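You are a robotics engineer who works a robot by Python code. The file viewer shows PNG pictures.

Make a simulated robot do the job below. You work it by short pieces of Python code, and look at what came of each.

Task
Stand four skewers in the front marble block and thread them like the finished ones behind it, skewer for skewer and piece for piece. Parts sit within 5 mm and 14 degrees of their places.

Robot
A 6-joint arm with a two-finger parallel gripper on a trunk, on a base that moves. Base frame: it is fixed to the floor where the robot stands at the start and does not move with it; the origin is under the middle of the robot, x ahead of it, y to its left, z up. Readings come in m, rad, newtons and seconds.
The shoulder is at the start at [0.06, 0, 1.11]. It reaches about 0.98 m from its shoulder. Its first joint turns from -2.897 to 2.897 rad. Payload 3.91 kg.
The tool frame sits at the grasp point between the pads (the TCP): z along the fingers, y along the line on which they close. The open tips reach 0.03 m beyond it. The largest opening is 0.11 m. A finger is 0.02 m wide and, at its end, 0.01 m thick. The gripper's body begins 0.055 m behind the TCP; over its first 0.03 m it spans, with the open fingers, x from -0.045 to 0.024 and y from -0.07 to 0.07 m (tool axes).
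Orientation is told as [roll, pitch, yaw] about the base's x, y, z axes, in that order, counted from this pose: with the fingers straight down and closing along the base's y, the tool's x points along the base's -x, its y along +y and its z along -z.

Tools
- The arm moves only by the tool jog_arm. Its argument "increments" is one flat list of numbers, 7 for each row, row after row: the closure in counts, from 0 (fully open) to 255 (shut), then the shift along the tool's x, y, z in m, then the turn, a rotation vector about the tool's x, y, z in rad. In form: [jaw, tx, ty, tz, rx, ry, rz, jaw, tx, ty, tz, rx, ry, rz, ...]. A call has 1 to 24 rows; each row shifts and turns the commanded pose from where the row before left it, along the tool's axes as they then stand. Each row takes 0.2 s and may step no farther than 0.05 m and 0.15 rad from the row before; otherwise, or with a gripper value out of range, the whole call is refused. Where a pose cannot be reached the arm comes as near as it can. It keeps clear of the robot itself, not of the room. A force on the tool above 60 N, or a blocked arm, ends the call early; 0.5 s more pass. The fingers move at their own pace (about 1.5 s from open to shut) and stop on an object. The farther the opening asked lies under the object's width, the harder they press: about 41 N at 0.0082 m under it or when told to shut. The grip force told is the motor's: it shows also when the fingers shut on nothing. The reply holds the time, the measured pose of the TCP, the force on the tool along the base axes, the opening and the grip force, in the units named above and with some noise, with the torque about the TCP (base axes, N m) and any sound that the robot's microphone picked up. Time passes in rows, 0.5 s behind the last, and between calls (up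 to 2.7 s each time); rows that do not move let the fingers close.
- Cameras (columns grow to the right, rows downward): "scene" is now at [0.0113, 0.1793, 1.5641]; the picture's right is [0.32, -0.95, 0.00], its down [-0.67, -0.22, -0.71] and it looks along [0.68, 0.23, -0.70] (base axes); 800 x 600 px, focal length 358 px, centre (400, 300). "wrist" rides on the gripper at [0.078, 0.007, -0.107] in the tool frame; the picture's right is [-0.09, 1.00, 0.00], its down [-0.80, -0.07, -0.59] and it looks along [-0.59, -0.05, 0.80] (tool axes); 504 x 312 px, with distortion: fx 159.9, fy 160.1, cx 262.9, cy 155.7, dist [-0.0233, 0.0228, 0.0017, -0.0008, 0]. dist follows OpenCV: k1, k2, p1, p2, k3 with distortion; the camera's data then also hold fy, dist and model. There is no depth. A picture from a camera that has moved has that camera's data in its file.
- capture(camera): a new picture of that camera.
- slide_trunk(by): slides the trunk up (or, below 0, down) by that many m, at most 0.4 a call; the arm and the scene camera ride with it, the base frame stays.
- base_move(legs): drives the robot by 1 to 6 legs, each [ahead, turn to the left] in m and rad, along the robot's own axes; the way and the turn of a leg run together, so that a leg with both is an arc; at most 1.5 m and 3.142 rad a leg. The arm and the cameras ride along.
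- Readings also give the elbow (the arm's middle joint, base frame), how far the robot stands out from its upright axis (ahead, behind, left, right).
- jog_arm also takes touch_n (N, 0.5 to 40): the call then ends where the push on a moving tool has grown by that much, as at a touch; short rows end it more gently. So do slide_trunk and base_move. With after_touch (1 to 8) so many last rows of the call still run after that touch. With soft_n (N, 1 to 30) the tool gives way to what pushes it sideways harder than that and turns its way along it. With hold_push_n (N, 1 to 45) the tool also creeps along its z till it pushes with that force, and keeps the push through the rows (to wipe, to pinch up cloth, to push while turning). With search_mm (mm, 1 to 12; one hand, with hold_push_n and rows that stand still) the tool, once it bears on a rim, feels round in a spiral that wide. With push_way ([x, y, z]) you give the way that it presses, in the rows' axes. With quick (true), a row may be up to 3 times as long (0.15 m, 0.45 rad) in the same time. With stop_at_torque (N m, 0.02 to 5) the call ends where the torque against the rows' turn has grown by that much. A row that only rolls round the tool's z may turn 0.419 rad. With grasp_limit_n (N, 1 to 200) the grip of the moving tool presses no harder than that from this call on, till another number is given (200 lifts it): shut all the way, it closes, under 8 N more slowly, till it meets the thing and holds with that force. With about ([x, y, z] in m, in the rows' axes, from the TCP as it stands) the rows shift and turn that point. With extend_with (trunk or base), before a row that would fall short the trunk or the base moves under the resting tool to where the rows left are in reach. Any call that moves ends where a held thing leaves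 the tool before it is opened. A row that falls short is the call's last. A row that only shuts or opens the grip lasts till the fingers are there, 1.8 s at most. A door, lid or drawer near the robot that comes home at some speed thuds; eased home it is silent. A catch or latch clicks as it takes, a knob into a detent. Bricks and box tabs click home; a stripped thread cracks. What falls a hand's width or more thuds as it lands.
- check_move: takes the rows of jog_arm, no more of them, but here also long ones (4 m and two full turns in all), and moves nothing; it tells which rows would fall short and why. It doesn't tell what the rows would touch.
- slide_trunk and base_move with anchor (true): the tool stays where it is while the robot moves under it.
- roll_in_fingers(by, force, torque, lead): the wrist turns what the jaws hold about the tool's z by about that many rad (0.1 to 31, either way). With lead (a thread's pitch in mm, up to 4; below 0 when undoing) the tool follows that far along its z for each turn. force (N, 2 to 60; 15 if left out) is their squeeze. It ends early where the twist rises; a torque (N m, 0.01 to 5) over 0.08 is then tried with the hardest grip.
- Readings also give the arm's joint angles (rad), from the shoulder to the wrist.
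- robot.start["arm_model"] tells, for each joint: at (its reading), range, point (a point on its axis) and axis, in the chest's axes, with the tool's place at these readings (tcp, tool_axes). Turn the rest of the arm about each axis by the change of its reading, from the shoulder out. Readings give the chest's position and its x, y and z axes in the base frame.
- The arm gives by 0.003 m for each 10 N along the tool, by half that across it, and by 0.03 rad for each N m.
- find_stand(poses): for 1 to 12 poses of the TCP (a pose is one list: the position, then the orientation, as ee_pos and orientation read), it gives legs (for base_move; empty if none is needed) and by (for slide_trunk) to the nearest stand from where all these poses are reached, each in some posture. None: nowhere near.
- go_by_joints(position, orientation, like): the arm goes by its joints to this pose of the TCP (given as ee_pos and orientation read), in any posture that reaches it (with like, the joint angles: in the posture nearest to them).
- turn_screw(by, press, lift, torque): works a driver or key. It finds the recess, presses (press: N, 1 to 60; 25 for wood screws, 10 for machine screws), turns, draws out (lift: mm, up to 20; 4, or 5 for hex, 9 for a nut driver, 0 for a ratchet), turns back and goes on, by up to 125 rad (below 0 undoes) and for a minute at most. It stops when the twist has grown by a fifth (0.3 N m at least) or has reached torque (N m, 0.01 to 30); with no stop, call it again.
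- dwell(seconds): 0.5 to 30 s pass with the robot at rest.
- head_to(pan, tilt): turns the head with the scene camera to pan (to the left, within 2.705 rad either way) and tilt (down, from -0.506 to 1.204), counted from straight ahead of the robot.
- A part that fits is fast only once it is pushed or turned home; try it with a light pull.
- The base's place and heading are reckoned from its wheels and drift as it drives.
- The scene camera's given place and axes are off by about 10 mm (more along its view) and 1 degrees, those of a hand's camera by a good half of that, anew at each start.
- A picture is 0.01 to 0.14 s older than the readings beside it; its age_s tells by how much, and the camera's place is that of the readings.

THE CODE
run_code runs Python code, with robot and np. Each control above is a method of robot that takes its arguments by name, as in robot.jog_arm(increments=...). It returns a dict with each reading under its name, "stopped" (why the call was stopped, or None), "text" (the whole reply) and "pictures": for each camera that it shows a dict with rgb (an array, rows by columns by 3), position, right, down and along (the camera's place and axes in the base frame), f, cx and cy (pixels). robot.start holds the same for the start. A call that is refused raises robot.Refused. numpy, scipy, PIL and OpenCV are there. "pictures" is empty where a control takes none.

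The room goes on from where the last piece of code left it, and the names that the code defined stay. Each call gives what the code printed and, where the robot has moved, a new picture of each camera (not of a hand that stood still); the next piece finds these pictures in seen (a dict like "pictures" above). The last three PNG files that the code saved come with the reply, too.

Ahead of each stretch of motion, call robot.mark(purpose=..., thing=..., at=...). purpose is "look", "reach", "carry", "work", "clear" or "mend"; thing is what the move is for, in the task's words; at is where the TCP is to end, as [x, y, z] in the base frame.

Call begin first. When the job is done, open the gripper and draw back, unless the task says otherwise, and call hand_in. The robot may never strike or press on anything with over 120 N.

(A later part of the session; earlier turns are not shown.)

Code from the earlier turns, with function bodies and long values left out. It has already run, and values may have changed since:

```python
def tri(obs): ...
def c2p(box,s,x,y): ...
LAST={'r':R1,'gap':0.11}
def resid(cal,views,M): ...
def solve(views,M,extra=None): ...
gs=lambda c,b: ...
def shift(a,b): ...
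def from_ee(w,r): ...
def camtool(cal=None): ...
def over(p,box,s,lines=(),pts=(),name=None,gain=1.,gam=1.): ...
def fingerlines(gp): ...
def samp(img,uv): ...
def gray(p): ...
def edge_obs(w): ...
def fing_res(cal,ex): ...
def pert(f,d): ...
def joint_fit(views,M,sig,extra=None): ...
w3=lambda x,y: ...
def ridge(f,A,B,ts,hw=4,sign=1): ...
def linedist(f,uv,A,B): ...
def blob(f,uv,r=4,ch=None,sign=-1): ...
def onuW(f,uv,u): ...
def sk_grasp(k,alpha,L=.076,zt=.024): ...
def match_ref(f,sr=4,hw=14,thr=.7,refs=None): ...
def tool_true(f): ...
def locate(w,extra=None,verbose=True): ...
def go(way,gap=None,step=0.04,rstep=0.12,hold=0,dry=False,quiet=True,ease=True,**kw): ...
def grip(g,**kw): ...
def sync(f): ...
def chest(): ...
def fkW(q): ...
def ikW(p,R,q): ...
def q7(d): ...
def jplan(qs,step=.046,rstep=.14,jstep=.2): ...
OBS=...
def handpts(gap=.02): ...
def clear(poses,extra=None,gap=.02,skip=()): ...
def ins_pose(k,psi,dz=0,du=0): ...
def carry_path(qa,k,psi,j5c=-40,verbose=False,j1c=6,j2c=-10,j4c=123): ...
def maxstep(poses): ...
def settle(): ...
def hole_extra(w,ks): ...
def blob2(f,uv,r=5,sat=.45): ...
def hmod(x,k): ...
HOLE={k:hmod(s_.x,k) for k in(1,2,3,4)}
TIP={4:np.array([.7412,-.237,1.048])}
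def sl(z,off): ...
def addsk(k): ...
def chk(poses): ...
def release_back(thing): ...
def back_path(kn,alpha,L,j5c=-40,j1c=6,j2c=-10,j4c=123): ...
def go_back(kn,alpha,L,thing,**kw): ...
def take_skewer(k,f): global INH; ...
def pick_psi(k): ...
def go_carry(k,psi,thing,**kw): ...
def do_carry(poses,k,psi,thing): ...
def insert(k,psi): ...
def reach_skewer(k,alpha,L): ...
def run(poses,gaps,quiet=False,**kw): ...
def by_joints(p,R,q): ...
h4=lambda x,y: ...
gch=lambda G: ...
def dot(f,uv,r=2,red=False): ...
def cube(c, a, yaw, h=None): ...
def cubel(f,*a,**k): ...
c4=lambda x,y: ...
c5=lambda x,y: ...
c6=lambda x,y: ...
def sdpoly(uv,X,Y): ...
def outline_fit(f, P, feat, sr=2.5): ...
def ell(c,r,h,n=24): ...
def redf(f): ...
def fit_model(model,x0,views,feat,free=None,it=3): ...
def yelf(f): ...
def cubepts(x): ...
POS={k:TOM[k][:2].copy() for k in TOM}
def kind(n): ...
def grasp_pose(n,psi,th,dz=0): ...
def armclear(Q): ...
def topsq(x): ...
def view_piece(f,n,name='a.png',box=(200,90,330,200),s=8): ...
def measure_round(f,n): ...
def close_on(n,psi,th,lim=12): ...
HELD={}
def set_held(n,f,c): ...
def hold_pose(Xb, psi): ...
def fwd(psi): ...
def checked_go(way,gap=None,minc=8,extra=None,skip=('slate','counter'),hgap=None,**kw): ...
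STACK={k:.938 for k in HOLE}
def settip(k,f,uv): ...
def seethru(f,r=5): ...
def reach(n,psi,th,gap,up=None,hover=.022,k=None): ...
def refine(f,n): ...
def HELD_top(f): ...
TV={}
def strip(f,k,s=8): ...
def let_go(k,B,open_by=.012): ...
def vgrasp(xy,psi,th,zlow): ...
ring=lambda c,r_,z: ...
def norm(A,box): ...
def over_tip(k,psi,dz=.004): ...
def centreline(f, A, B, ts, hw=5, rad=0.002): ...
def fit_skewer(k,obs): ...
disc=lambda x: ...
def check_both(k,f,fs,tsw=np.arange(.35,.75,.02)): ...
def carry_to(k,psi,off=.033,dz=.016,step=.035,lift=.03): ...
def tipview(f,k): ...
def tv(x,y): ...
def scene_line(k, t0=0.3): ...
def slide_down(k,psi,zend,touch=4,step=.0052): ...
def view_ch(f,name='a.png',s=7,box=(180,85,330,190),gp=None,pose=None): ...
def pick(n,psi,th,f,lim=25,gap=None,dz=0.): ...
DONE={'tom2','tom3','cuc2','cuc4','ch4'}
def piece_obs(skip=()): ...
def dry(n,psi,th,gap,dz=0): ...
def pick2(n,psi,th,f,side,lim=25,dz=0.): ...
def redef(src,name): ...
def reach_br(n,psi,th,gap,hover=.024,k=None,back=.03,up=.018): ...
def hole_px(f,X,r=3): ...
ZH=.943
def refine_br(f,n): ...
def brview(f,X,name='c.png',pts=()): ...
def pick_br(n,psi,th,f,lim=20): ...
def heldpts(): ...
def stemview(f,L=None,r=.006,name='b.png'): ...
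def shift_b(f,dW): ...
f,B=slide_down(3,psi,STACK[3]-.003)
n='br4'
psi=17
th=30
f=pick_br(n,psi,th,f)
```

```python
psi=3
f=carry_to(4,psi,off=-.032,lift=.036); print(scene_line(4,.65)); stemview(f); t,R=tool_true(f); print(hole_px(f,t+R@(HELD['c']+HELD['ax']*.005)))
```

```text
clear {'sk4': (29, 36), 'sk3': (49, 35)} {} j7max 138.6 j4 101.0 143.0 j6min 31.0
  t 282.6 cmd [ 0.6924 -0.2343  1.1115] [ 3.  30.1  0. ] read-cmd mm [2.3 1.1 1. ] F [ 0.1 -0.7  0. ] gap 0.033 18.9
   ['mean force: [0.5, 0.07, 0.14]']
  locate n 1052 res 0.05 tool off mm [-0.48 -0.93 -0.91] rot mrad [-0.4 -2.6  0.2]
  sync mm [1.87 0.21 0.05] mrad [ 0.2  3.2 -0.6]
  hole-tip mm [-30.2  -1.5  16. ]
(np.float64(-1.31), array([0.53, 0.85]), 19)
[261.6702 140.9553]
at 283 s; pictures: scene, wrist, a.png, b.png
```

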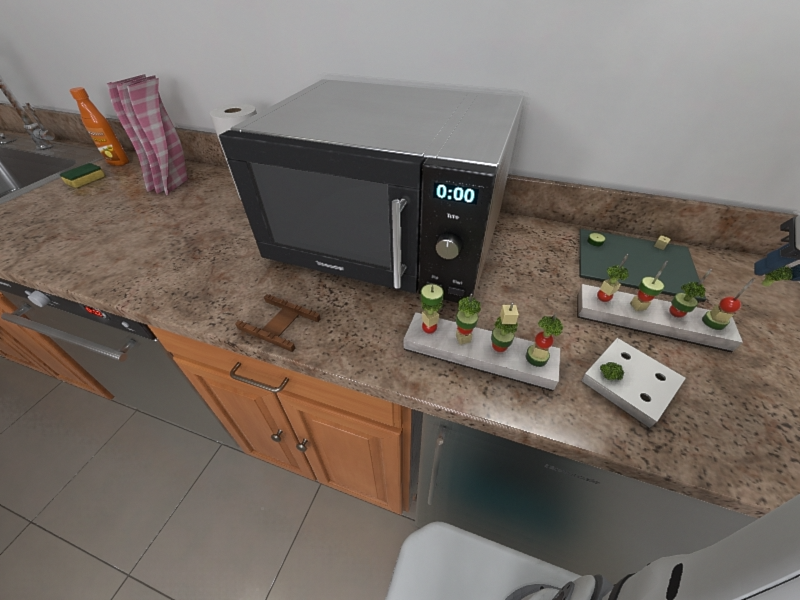

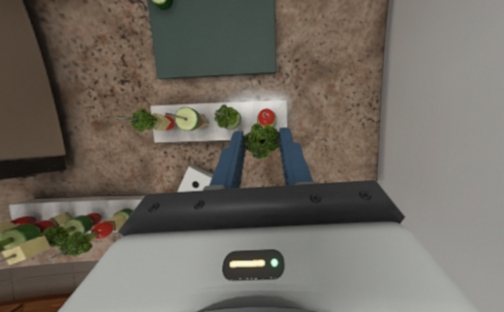

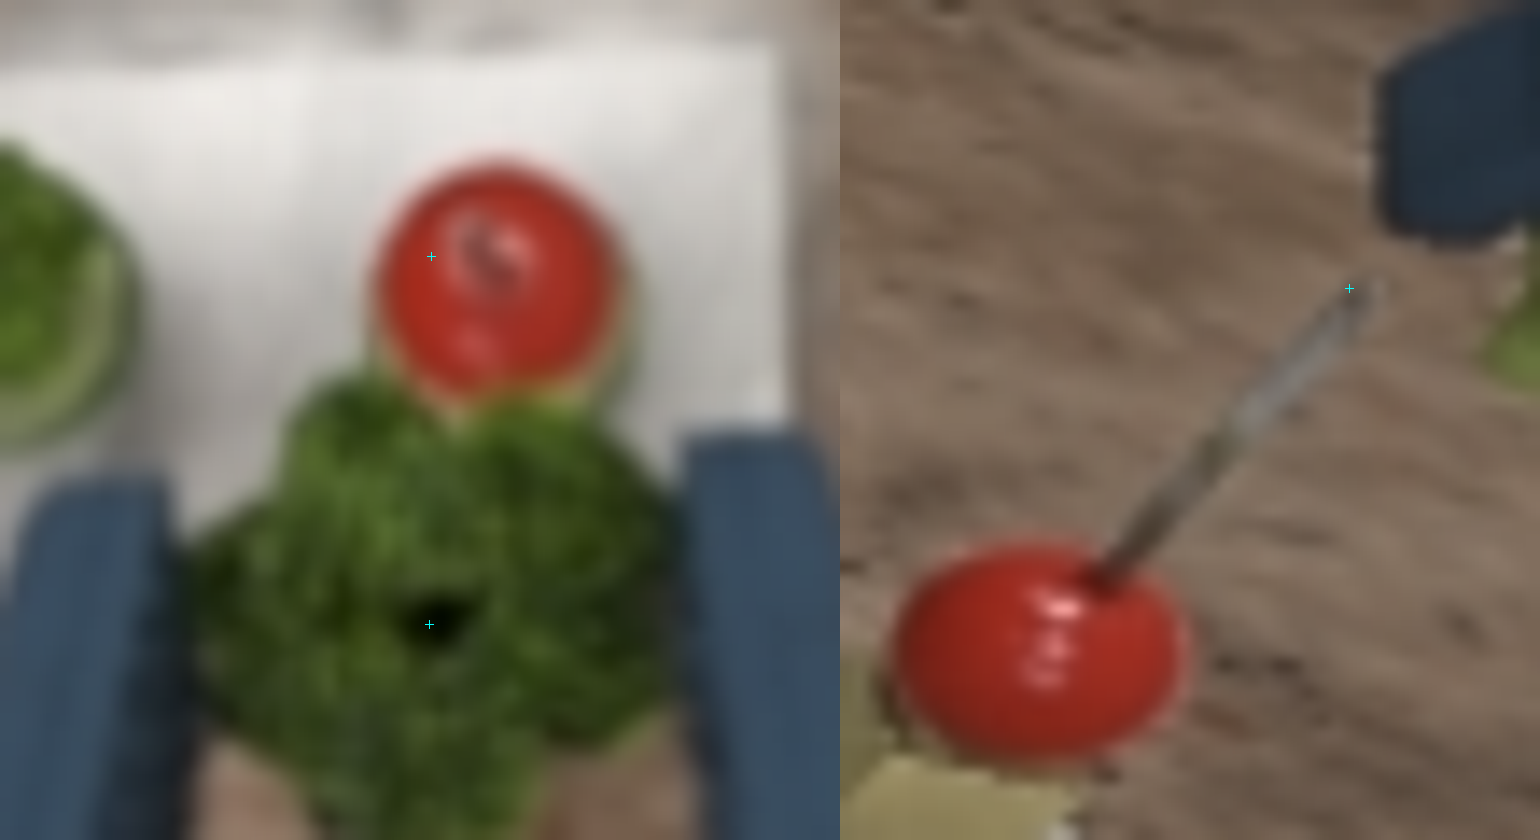

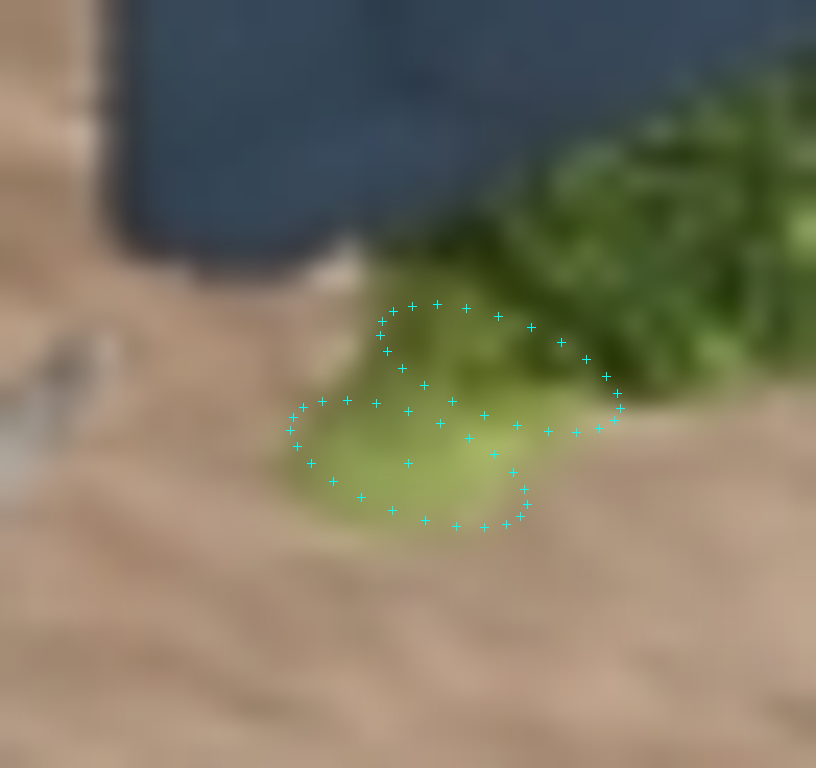

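```python
settip(4,f,tv(467,224)); s=scene_line(4,.65); print(s)
ut=c2p(TV['sbox'],14,1372-840,284); print(tri([(f,tv(467,224)),(TV['fs'],ut)]))
assert abs(s[0])<1
shift_b(f,[-.0003,.0003,0])
f=over_tip(4,psi); print(scene_line(4,.65)); stemview(f)
```

```text
tip 4 [ 0.7385 -0.2351  1.048 ] change [ 2.6 -3.1  0. ] lean [-3.2  1.6]
(np.float64(-0.04), array([0.54, 0.84]), 19)
(array([ 0.7386, -0.2352,  1.0474]), [array([0., 0.]), array([-0., -0.])])
  t 283.8 cmd [ 0.7273 -0.2361  1.0995] [ 3.  30.1  0. ] read-cmd mm [ 0.3  1.  -1.1] F [-0.  -0.4  0.7] gap 0.033 18.6
   ['mean force: [0.19, 0.04, -0.04]']
  locate n 1161 res 0.06 tool off mm [-0.04 -0.84  0.31] rot mrad [ 0.3 -3.1  2.5]
  sync mm [ 0.3   0.12 -0.78] mrad [-4.9 -5.5  0. ]
  hole-tip mm [ 0.6 -0.1  3.3]
(np.float64(0.08), array([0.54, 0.84]), 18)
at 284 s; pictures: scene, wrist, a.png, b.png
```

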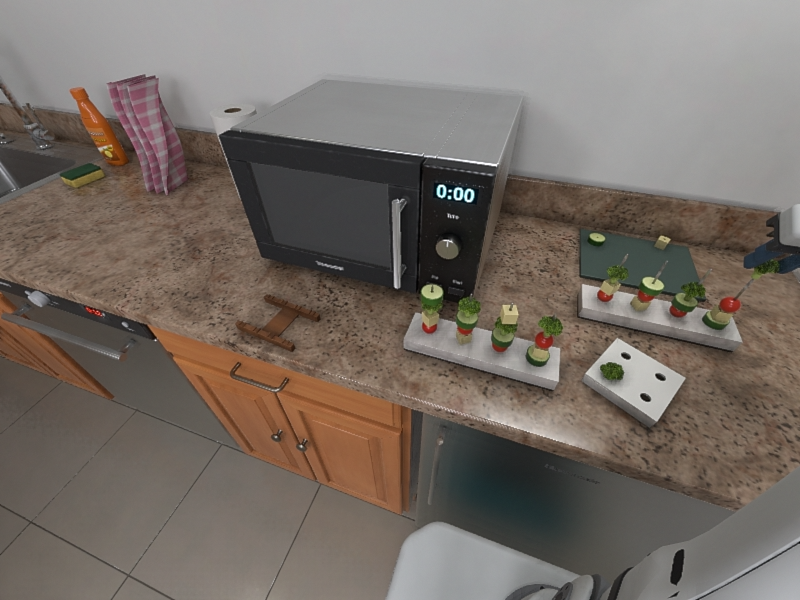

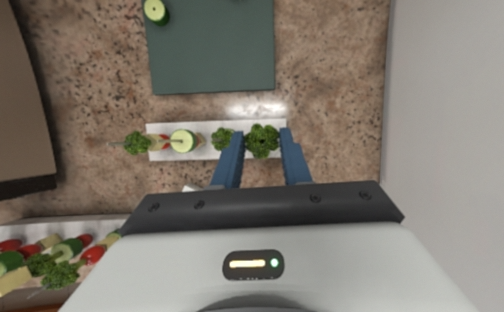

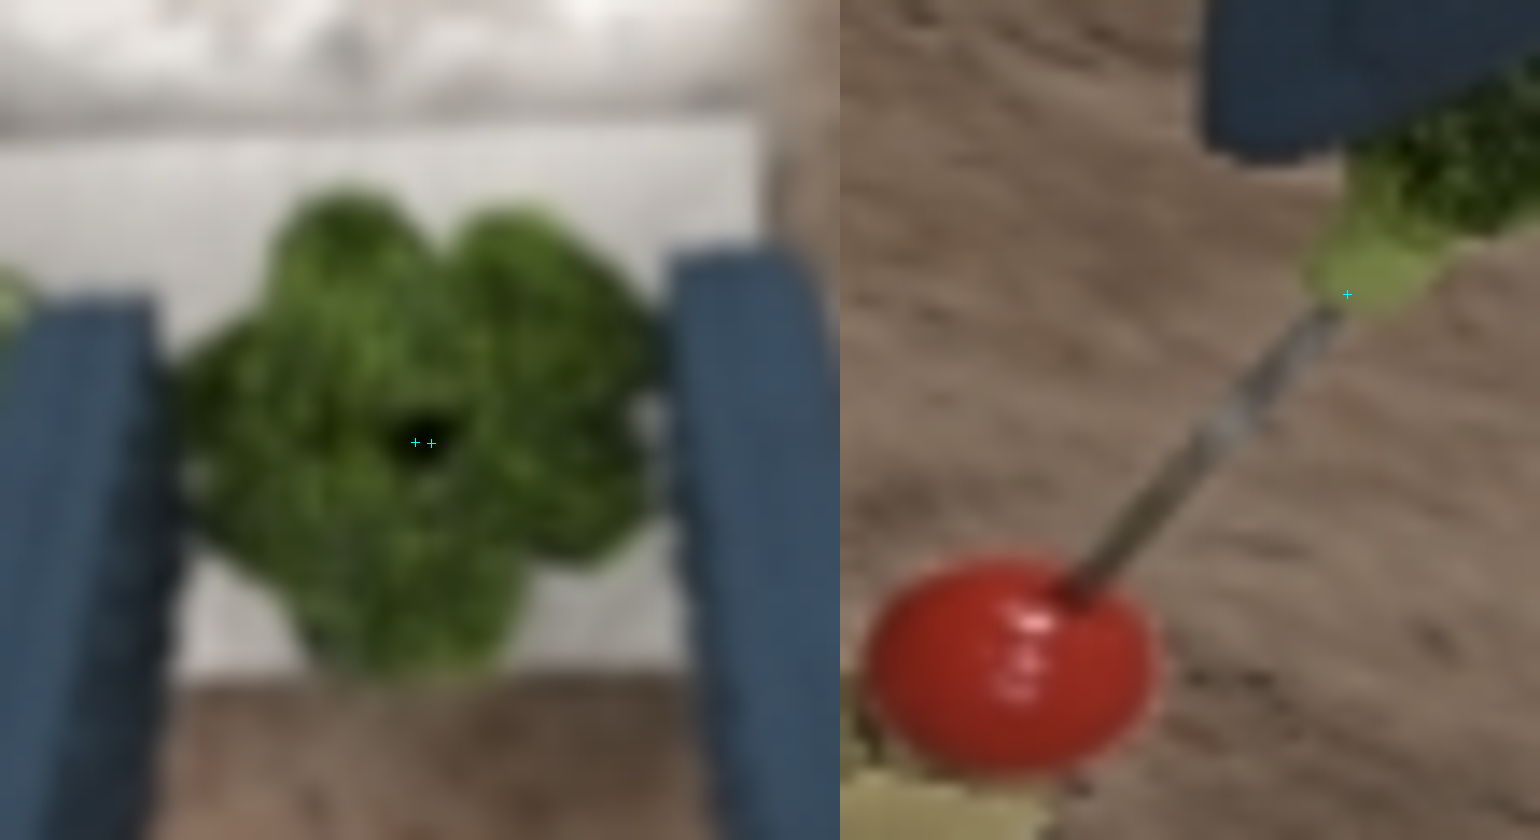

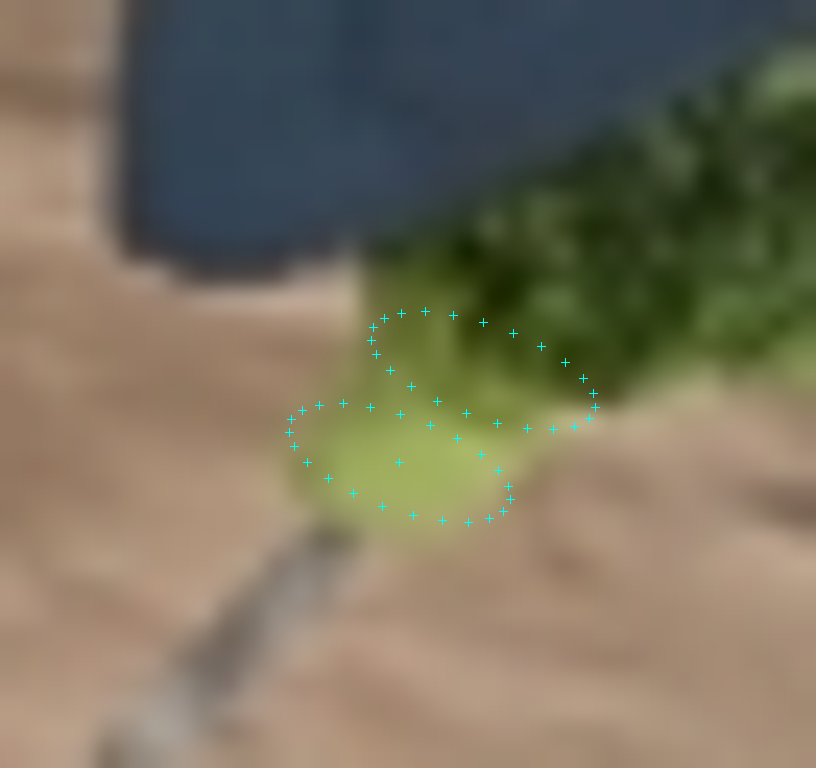

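```python
shift_b(f,[-.0005,0,0])
f,B=slide_down(4,psi,STACK[4]-.004)
```

```text
clear {'sk3': (18, 9)} j7 140.1
  STOP stopped in row 12: the force on the tool changed by as much as was ask
  t 287.1 cmd [ 0.7303 -0.2376  1.0475] [ 2.9 29.7 -0. ] read-cmd mm [0. 0. 0.] F [-0.1  0.9  0.9] gap 0.033 18.8
  locate n 855 res 0.06 tool off mm [ 0.39 -0.43  0.03] rot mrad [ 0.4 -1.8  0.9]
  sync mm [ 0.39 -0.43  0.03] mrad [ 0.4 -1.8  0.9]
  piece bottom [ 0.7413 -0.237   1.    ] vs stack 1.0
at 287 s; pictures: scene, wrist, a.png
```

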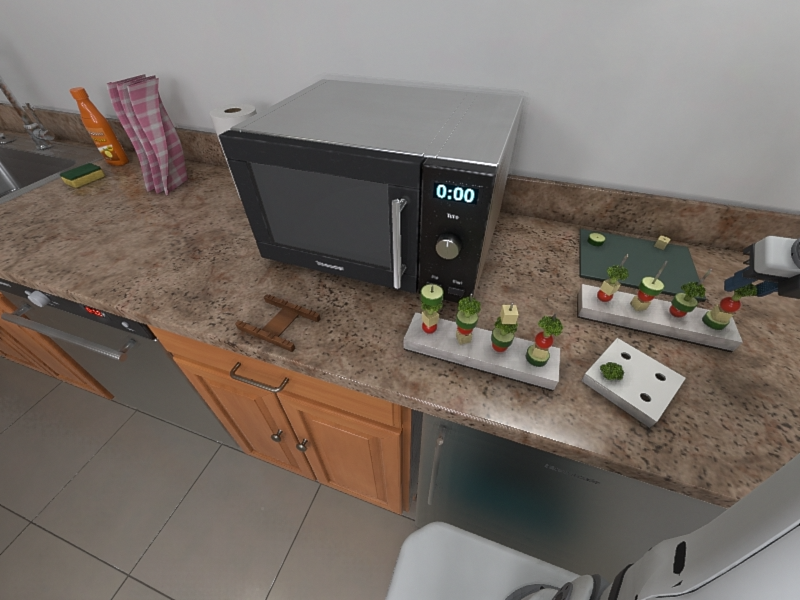

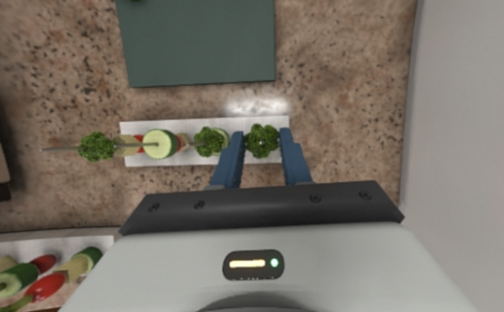

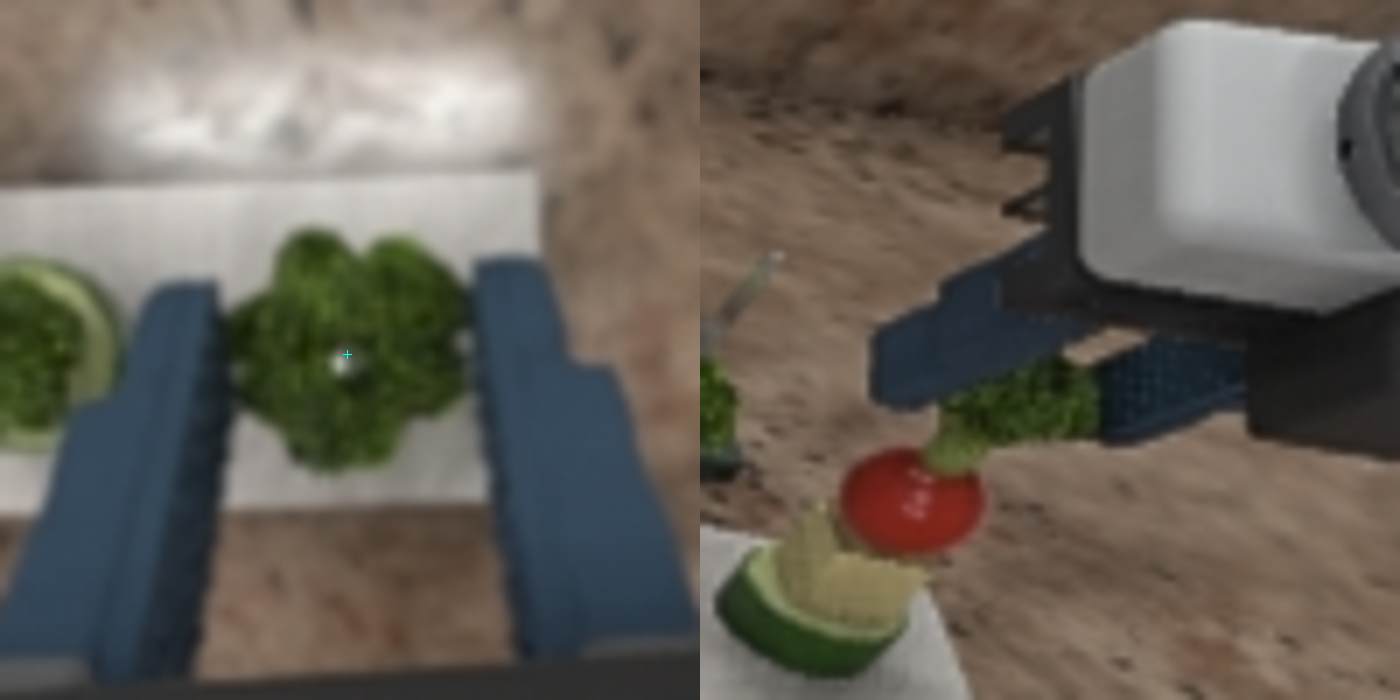

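```python
let_go(4,B); STACK[4]=1.034
def stacks_obs():
    for k in (1,2,3,4): OBS['st%d'%k]=(HOLE[k][0]-.019,HOLE[k][0]+.019,HOLE[k][1]-.019,HOLE[k][1]+.019,STACK[k])
stacks_obs()
n='br3'; psi=15; th=30
f=reach_br(n,psi,th,LAST['gap'],back=.04); refine_br(f,n); brview(f,np.r_[POS[n],ZH],pts=[np.r_[POS[n],ZH]])
```

```text
t 288.1 cmd [ 0.7307 -0.238   1.0475] [ 3.  29.8 -0.1] read-cmd mm [-0.3  0.4 -0.4] F [-0.6 -0.1  0.9] gap 0.0483 0.1
   ['mean force: [-0.01, -0.17, 0.64]']
  clear {'ref': (38, 47), 'sk4': (15, 2), 'holder': (27, 47), 'fl3': (9, 47), 'sk3': (14, 0), 'st3': (13, 0), 'st4': (3, 1)} {} j7max 136.6 j4 102.0 141.0 j6min 27.0 9
Traceback (most recent call last):
  File "code144", line 6, in <module>
    f=reach_br(n,psi,th,LAST['gap'],back=.04); refine_br(f,n); brview(f,np.r_[POS[n],ZH],pts=[np.r_[POS[n],ZH]])
  File "code127", line 9, in reach_br
    assert min([v[0] for v in cl.values()]+[99])>=4 and min([v[0] for v in ca.values()]+[99])>=12 and Q[:,5].max()<170 and Q[:,6].max()<.5
           ^^^^^^^^^^^^^^^^^^^^^^^^^^^^^^^^^^^^^^^^^^^^^^^^^^^^^^^^^^^^^^^^^^^^^^^^^^^^^^^^^^^^^^^^^^^^^^^^^^^^^^^^^^^^^^^^^^^^^^^^^^^^^^^
AssertionError
at 288 s; pictures: scene, wrist
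```

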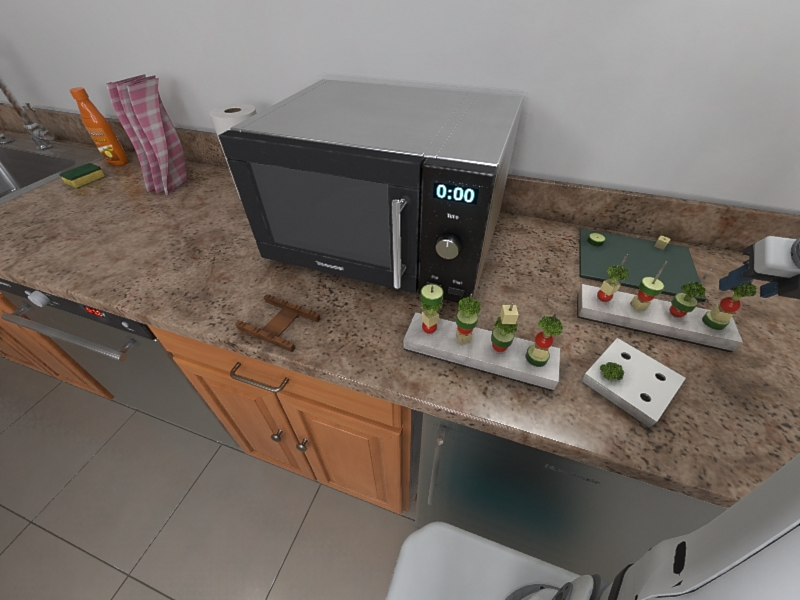

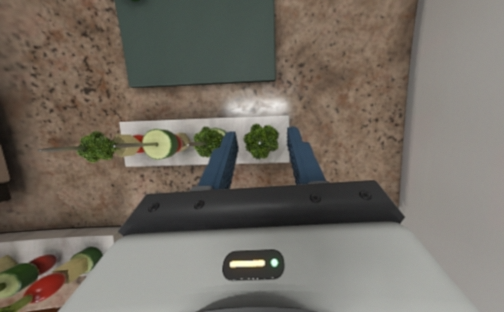

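```python
o=OBS.pop('st4')
f=reach_br(n,psi,th,LAST['gap'],back=.04); OBS['st4']=o; refine_br(f,n); brview(f,np.r_[POS[n],ZH],pts=[np.r_[POS[n],ZH]])
```

```text
clear {'ref': (38, 47), 'sk4': (15, 2), 'holder': (27, 47), 'fl3': (9, 47), 'sk3': (14, 0), 'st3': (13, 0)} {} j7max 136.6 j4 102.0 141.0 j6min 27.0 9
  t 290.4 cmd [ 0.5572 -0.0619  0.988 ] [15. 30.  0.] read-cmd mm [-0.7  0.2  2.3] F [ 0.2 -0.1  0.8] gap 0.0483 0.2
   ['mean force: [-0.74, 0.27, -0.81]']
  locate n 308 res 0.08 tool off mm [-0.57 -0.27 -0.95] rot mrad [ 0.5 -3.5  1.7]
  sync mm [-1.22 -0.09  1.32] mrad [ 4.  -0.8  0.4]
  refine br3 [ 0.5662 -0.0592] [-0.5  0.2] [262.75 141.35]
at 290 s; pictures: scene, wrist, c.png
```

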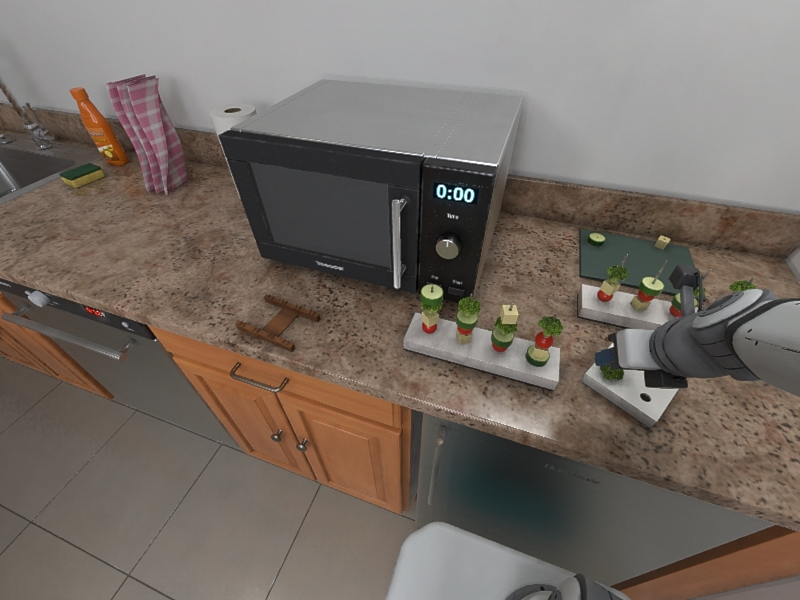

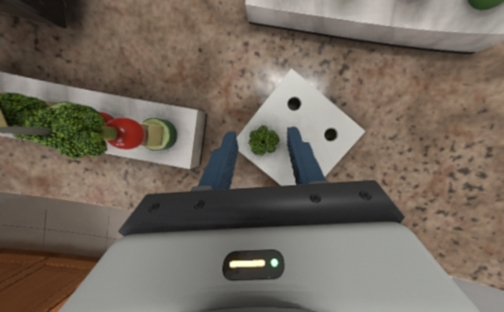

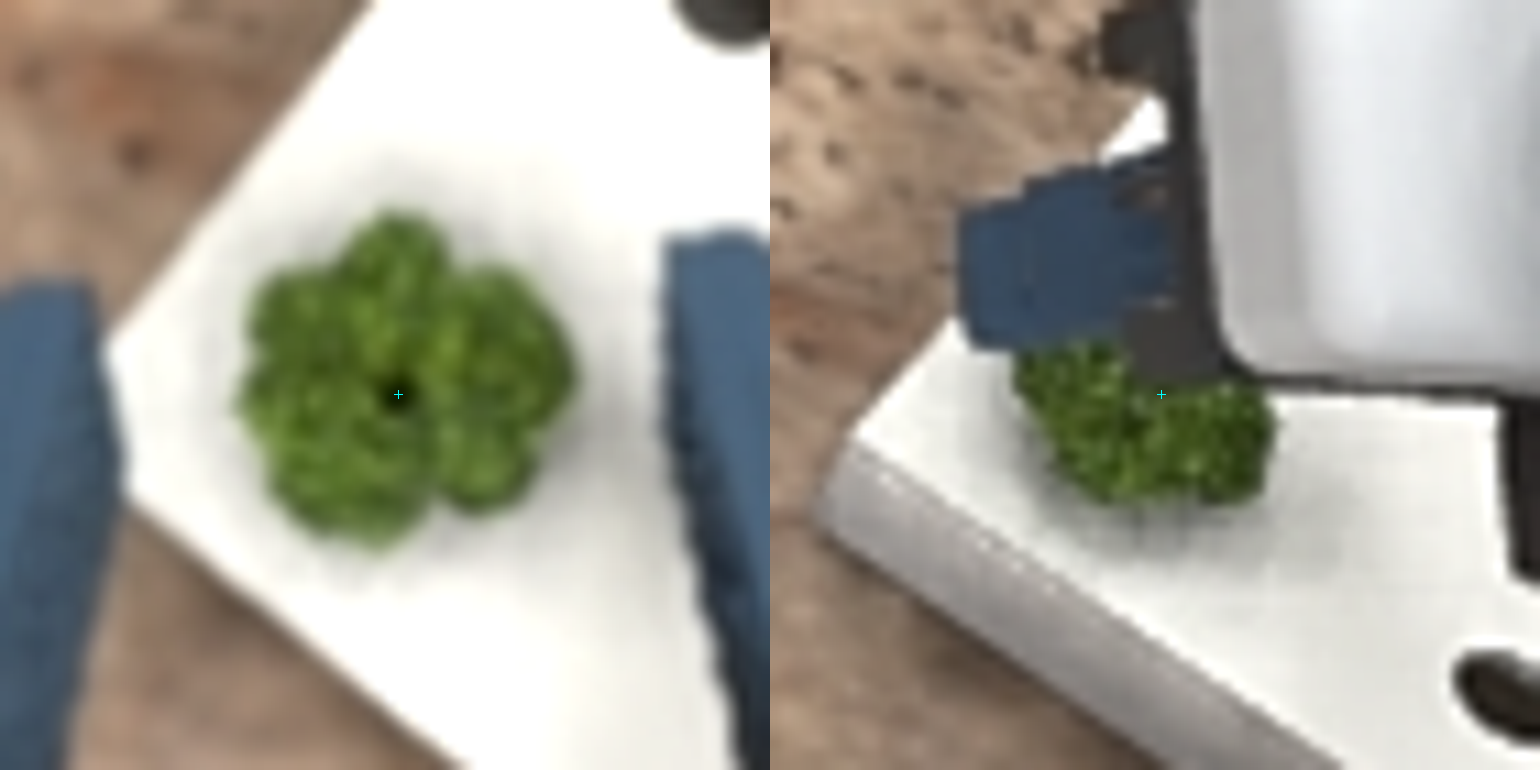

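```python
f=pick_br(n,psi,th,f); OBS.pop('fl3'); DONE.add(n)
```

```text
refine br3 [ 0.5662 -0.0592] [0. 0.] [262.75 141.35]
  t 291.8 cmd [ 0.5568 -0.0618  0.964 ] [15. 30.  0.] read-cmd mm [-0.2 -0.1 -0.5] F [0.1 0.6 0.3] gap 0.0483 0.0
  locate n 193 res 0.08 tool off mm [ 0.28  0.   -0.31] rot mrad [ 1.2 -2.1  0.6]
  sync mm [ 0.11 -0.08 -0.8 ] mrad [-4.2 -1.8  1.4]
  refine br3 [ 0.5663 -0.0594] [ 0.  -0.1] [261.48 143.01]
  t 292.8 cmd [ 0.5568 -0.0619  0.964 ] [15. 30.  0.] read-cmd mm [-0.2  0.9  0.5] F [ 0.4 -0.2 -0.3] gap 0.0356 19.7
  locate n 186 res 0.08 tool off mm [ 0.24 -0.46 -0.69] rot mrad [ 0.1 -0.4  0.4]
  sync mm [ 0.08  0.41 -0.23] mrad [4.3 0.9 1.4]
  refine br3 [ 0.566  -0.0592] [-0.3  0.2] [261.82 143.28]
  held [-0.0047  0.0003  0.027 ] 30.0
at 293 s; pictures: scene, wrist, c.png
```

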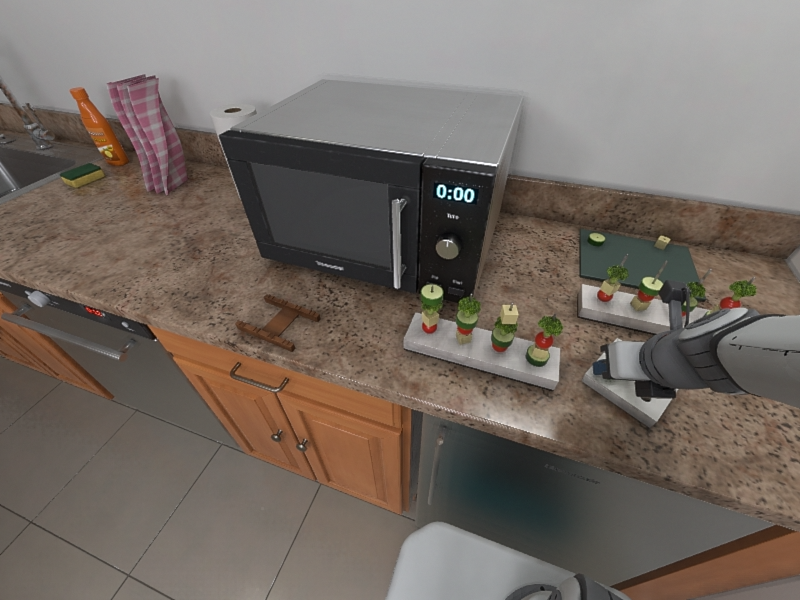

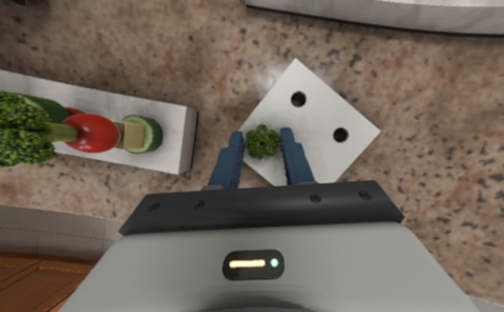

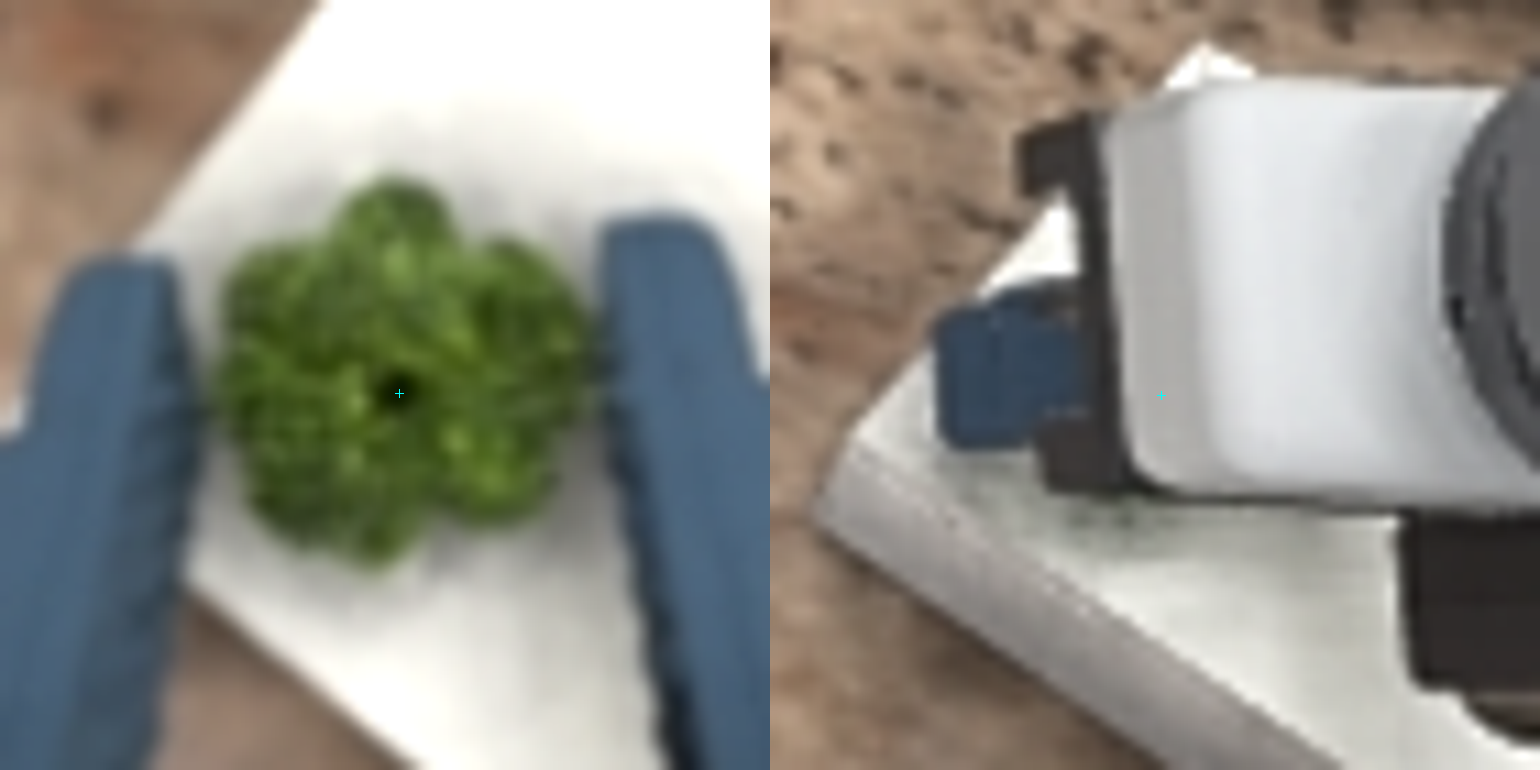

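```python
psi=7
f=carry_to(2,psi,off=-.032,lift=.036); print(scene_line(2,.65)); stemview(f); t,R=tool_true(f); print(hole_px(f,t+R@(HELD['c']+HELD['ax']*.005)))
```

```text
clear {'ref': (38, 0), 'refblk': (50, 0), 'sk3': (46, 30), 'sk2': (26, 30)} {} j7max 151.1 j4 106.0 142.0 j6min 24.0
  t 295.1 cmd [ 0.7009 -0.116   1.1107] [ 7. 30.  0.] read-cmd mm [-0.9  0.5 -0.9] F [ 0.4  0.6 -1.1] gap 0.0356 19.8
   ['mean force: [0.3, -0.37, 0.08]']
  locate n 1203 res 0.06 tool off mm [ 1.7  -0.51  0.82] rot mrad [ 0.5 -2.5  0.3]
  sync mm [ 0.82  0.04 -0.06] mrad [ 0.3  2.1 -1. ]
  hole-tip mm [-31.   -3.9  15.9]
(np.float64(-0.39), array([0.39, 0.92]), 19)
[261.6966 142.9985]
at 295 s; pictures: scene, wrist, a.png, b.png
```

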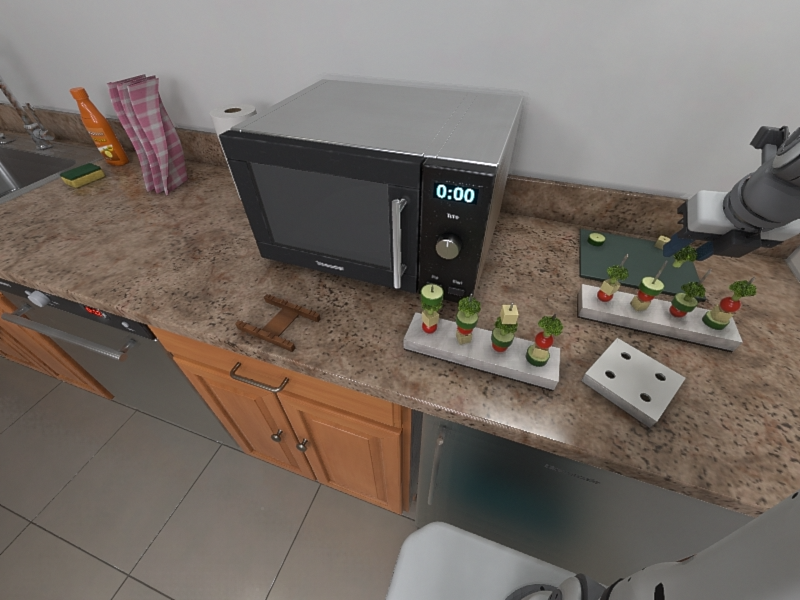

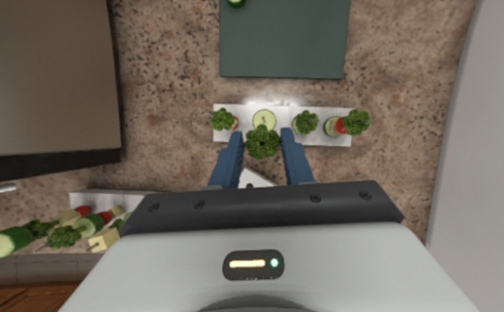

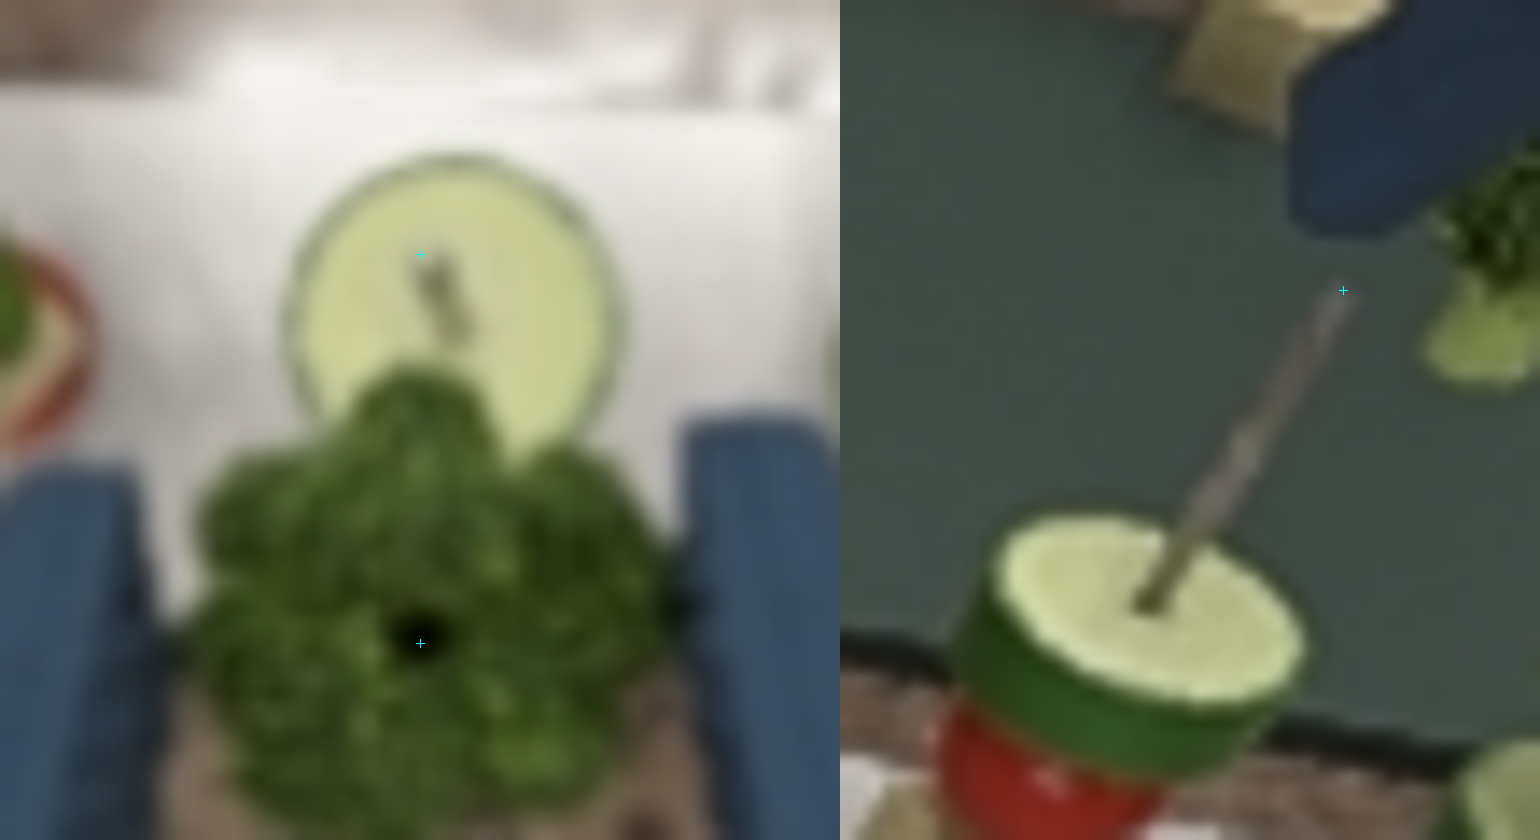

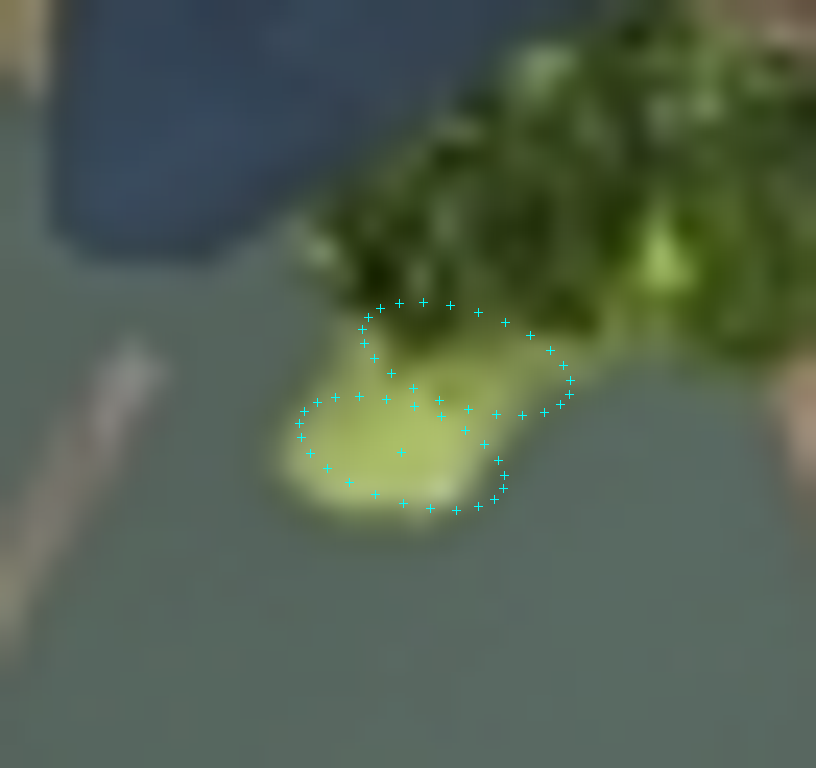

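```python
settip(2,f,tv(427,256)); s=scene_line(2,.65); print(s)
assert abs(s[0])<1
shift_b(f,[0,.0009,0])
f=over_tip(2,psi); print(scene_line(2,.65)); stemview(f)
```

```text
tip 2 [ 0.7419 -0.1119  1.048 ] change [-0.1 -0.6  0. ] lean [1.2 0.6]
(np.float64(0.17), array([0.39, 0.92]), 19)
  t 296.0 cmd [ 0.7325 -0.1136  1.0987] [ 7. 30.  0.] read-cmd mm [-1.1  0.8 -0.1] F [0.5 1.  0.9] gap 0.0356 19.4
   ['mean force: [0.32, 0.36, 0.05]']
  locate n 1304 res 0.06 tool off mm [ 0.96 -1.04 -0.26] rot mrad [-0.4 -2.3  0.9]
  sync mm [-0.1  -0.2  -0.34] mrad [ 0.1  2.3 -0.3]
  hole-tip mm [-0.2 -0.2  3.6]
(np.float64(0.17), array([0.39, 0.92]), 19)
at 296 s; pictures: scene, wrist, a.png, b.png
```

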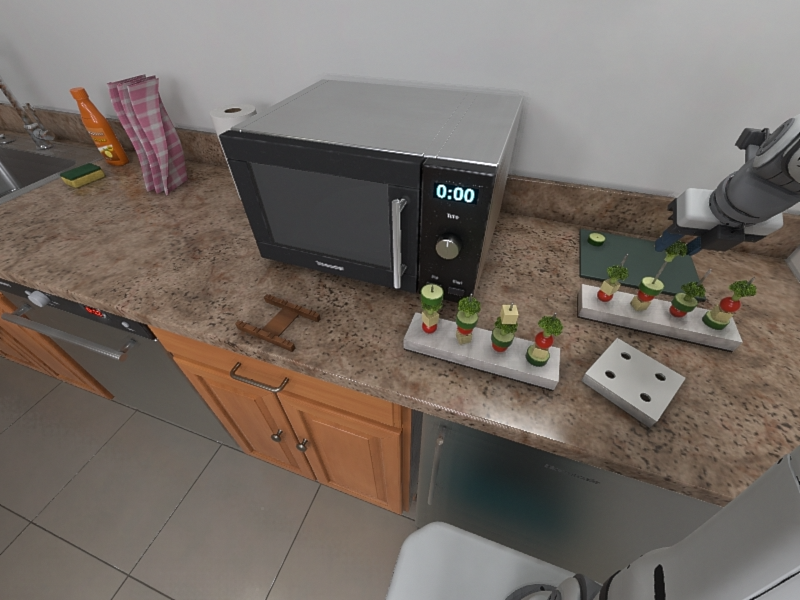

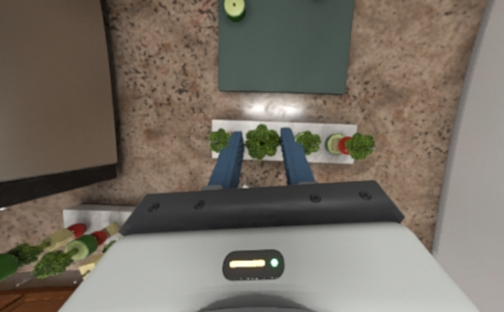

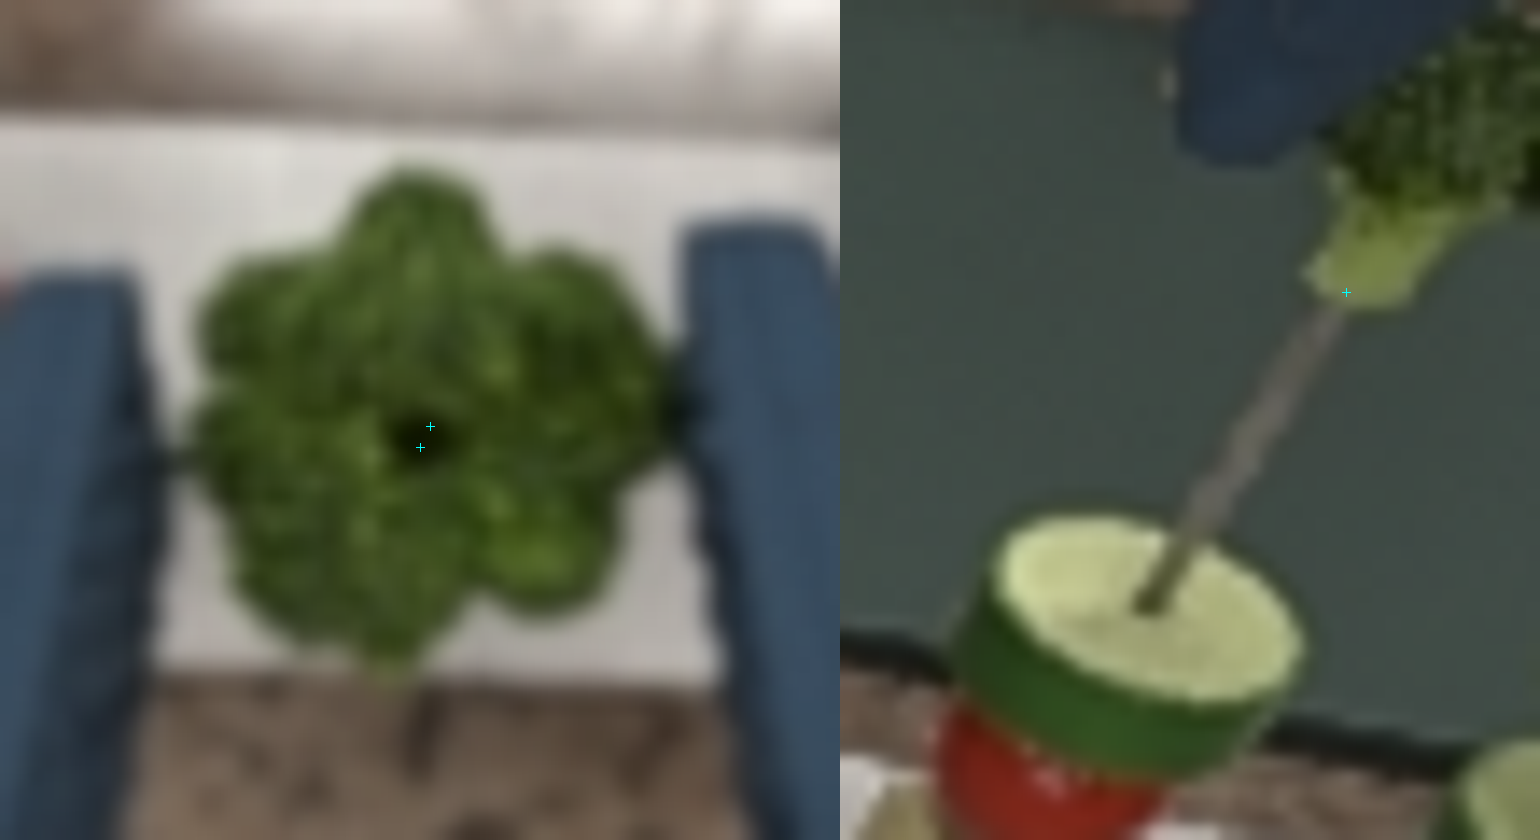

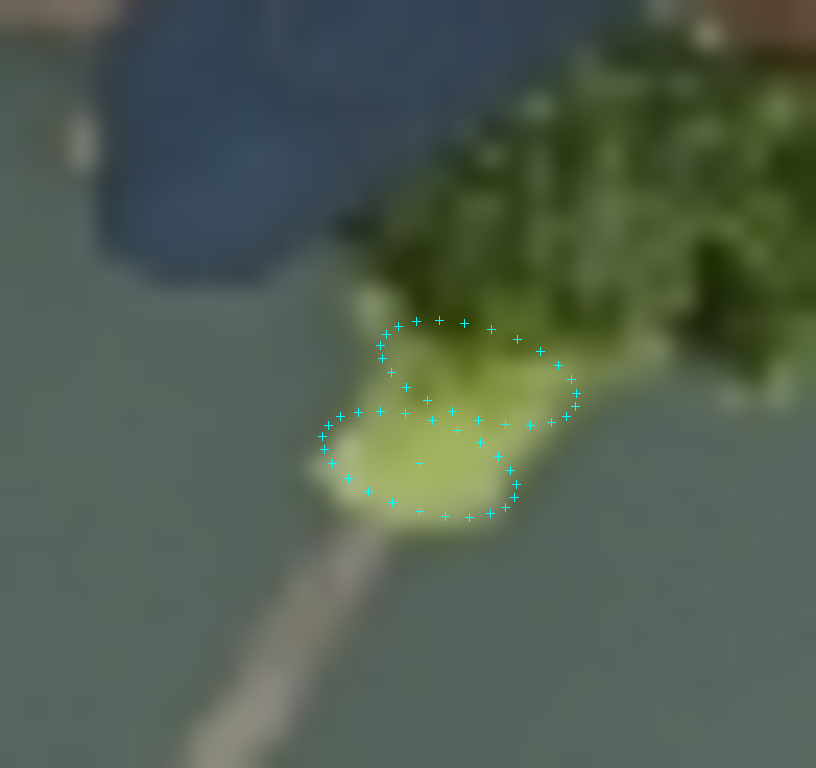

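```python
shift_b(f,[-.0003,0,0]); OBS.pop('st2')
f,B=slide_down(2,psi,STACK[2]-.004)
```

```text
clear {'sk3': (16, 7), 'sk1': (18, 9), 'st1': (14, 9), 'st3': (14, 9)} j7 152.1
  STOP stopped in row 12: the force on the tool changed by as much as was ask
  t 299.1 cmd [ 0.7327 -0.1143  1.0469] [ 6.9 29.8  0.1] read-cmd mm [0. 0. 0.] F [0.7 0.6 1.7] gap 0.0356 19.9
  locate n 917 res 0.06 tool off mm [-0.3  -0.16 -0.17] rot mrad [ 1.7 -2.   0.1]
  sync mm [-0.3  -0.16 -0.17] mrad [ 1.7 -2.   0.1]
  piece bottom [ 0.7414 -0.1127  1.    ] vs stack 0.999
at 299 s; pictures: scene, wrist, a.png
```

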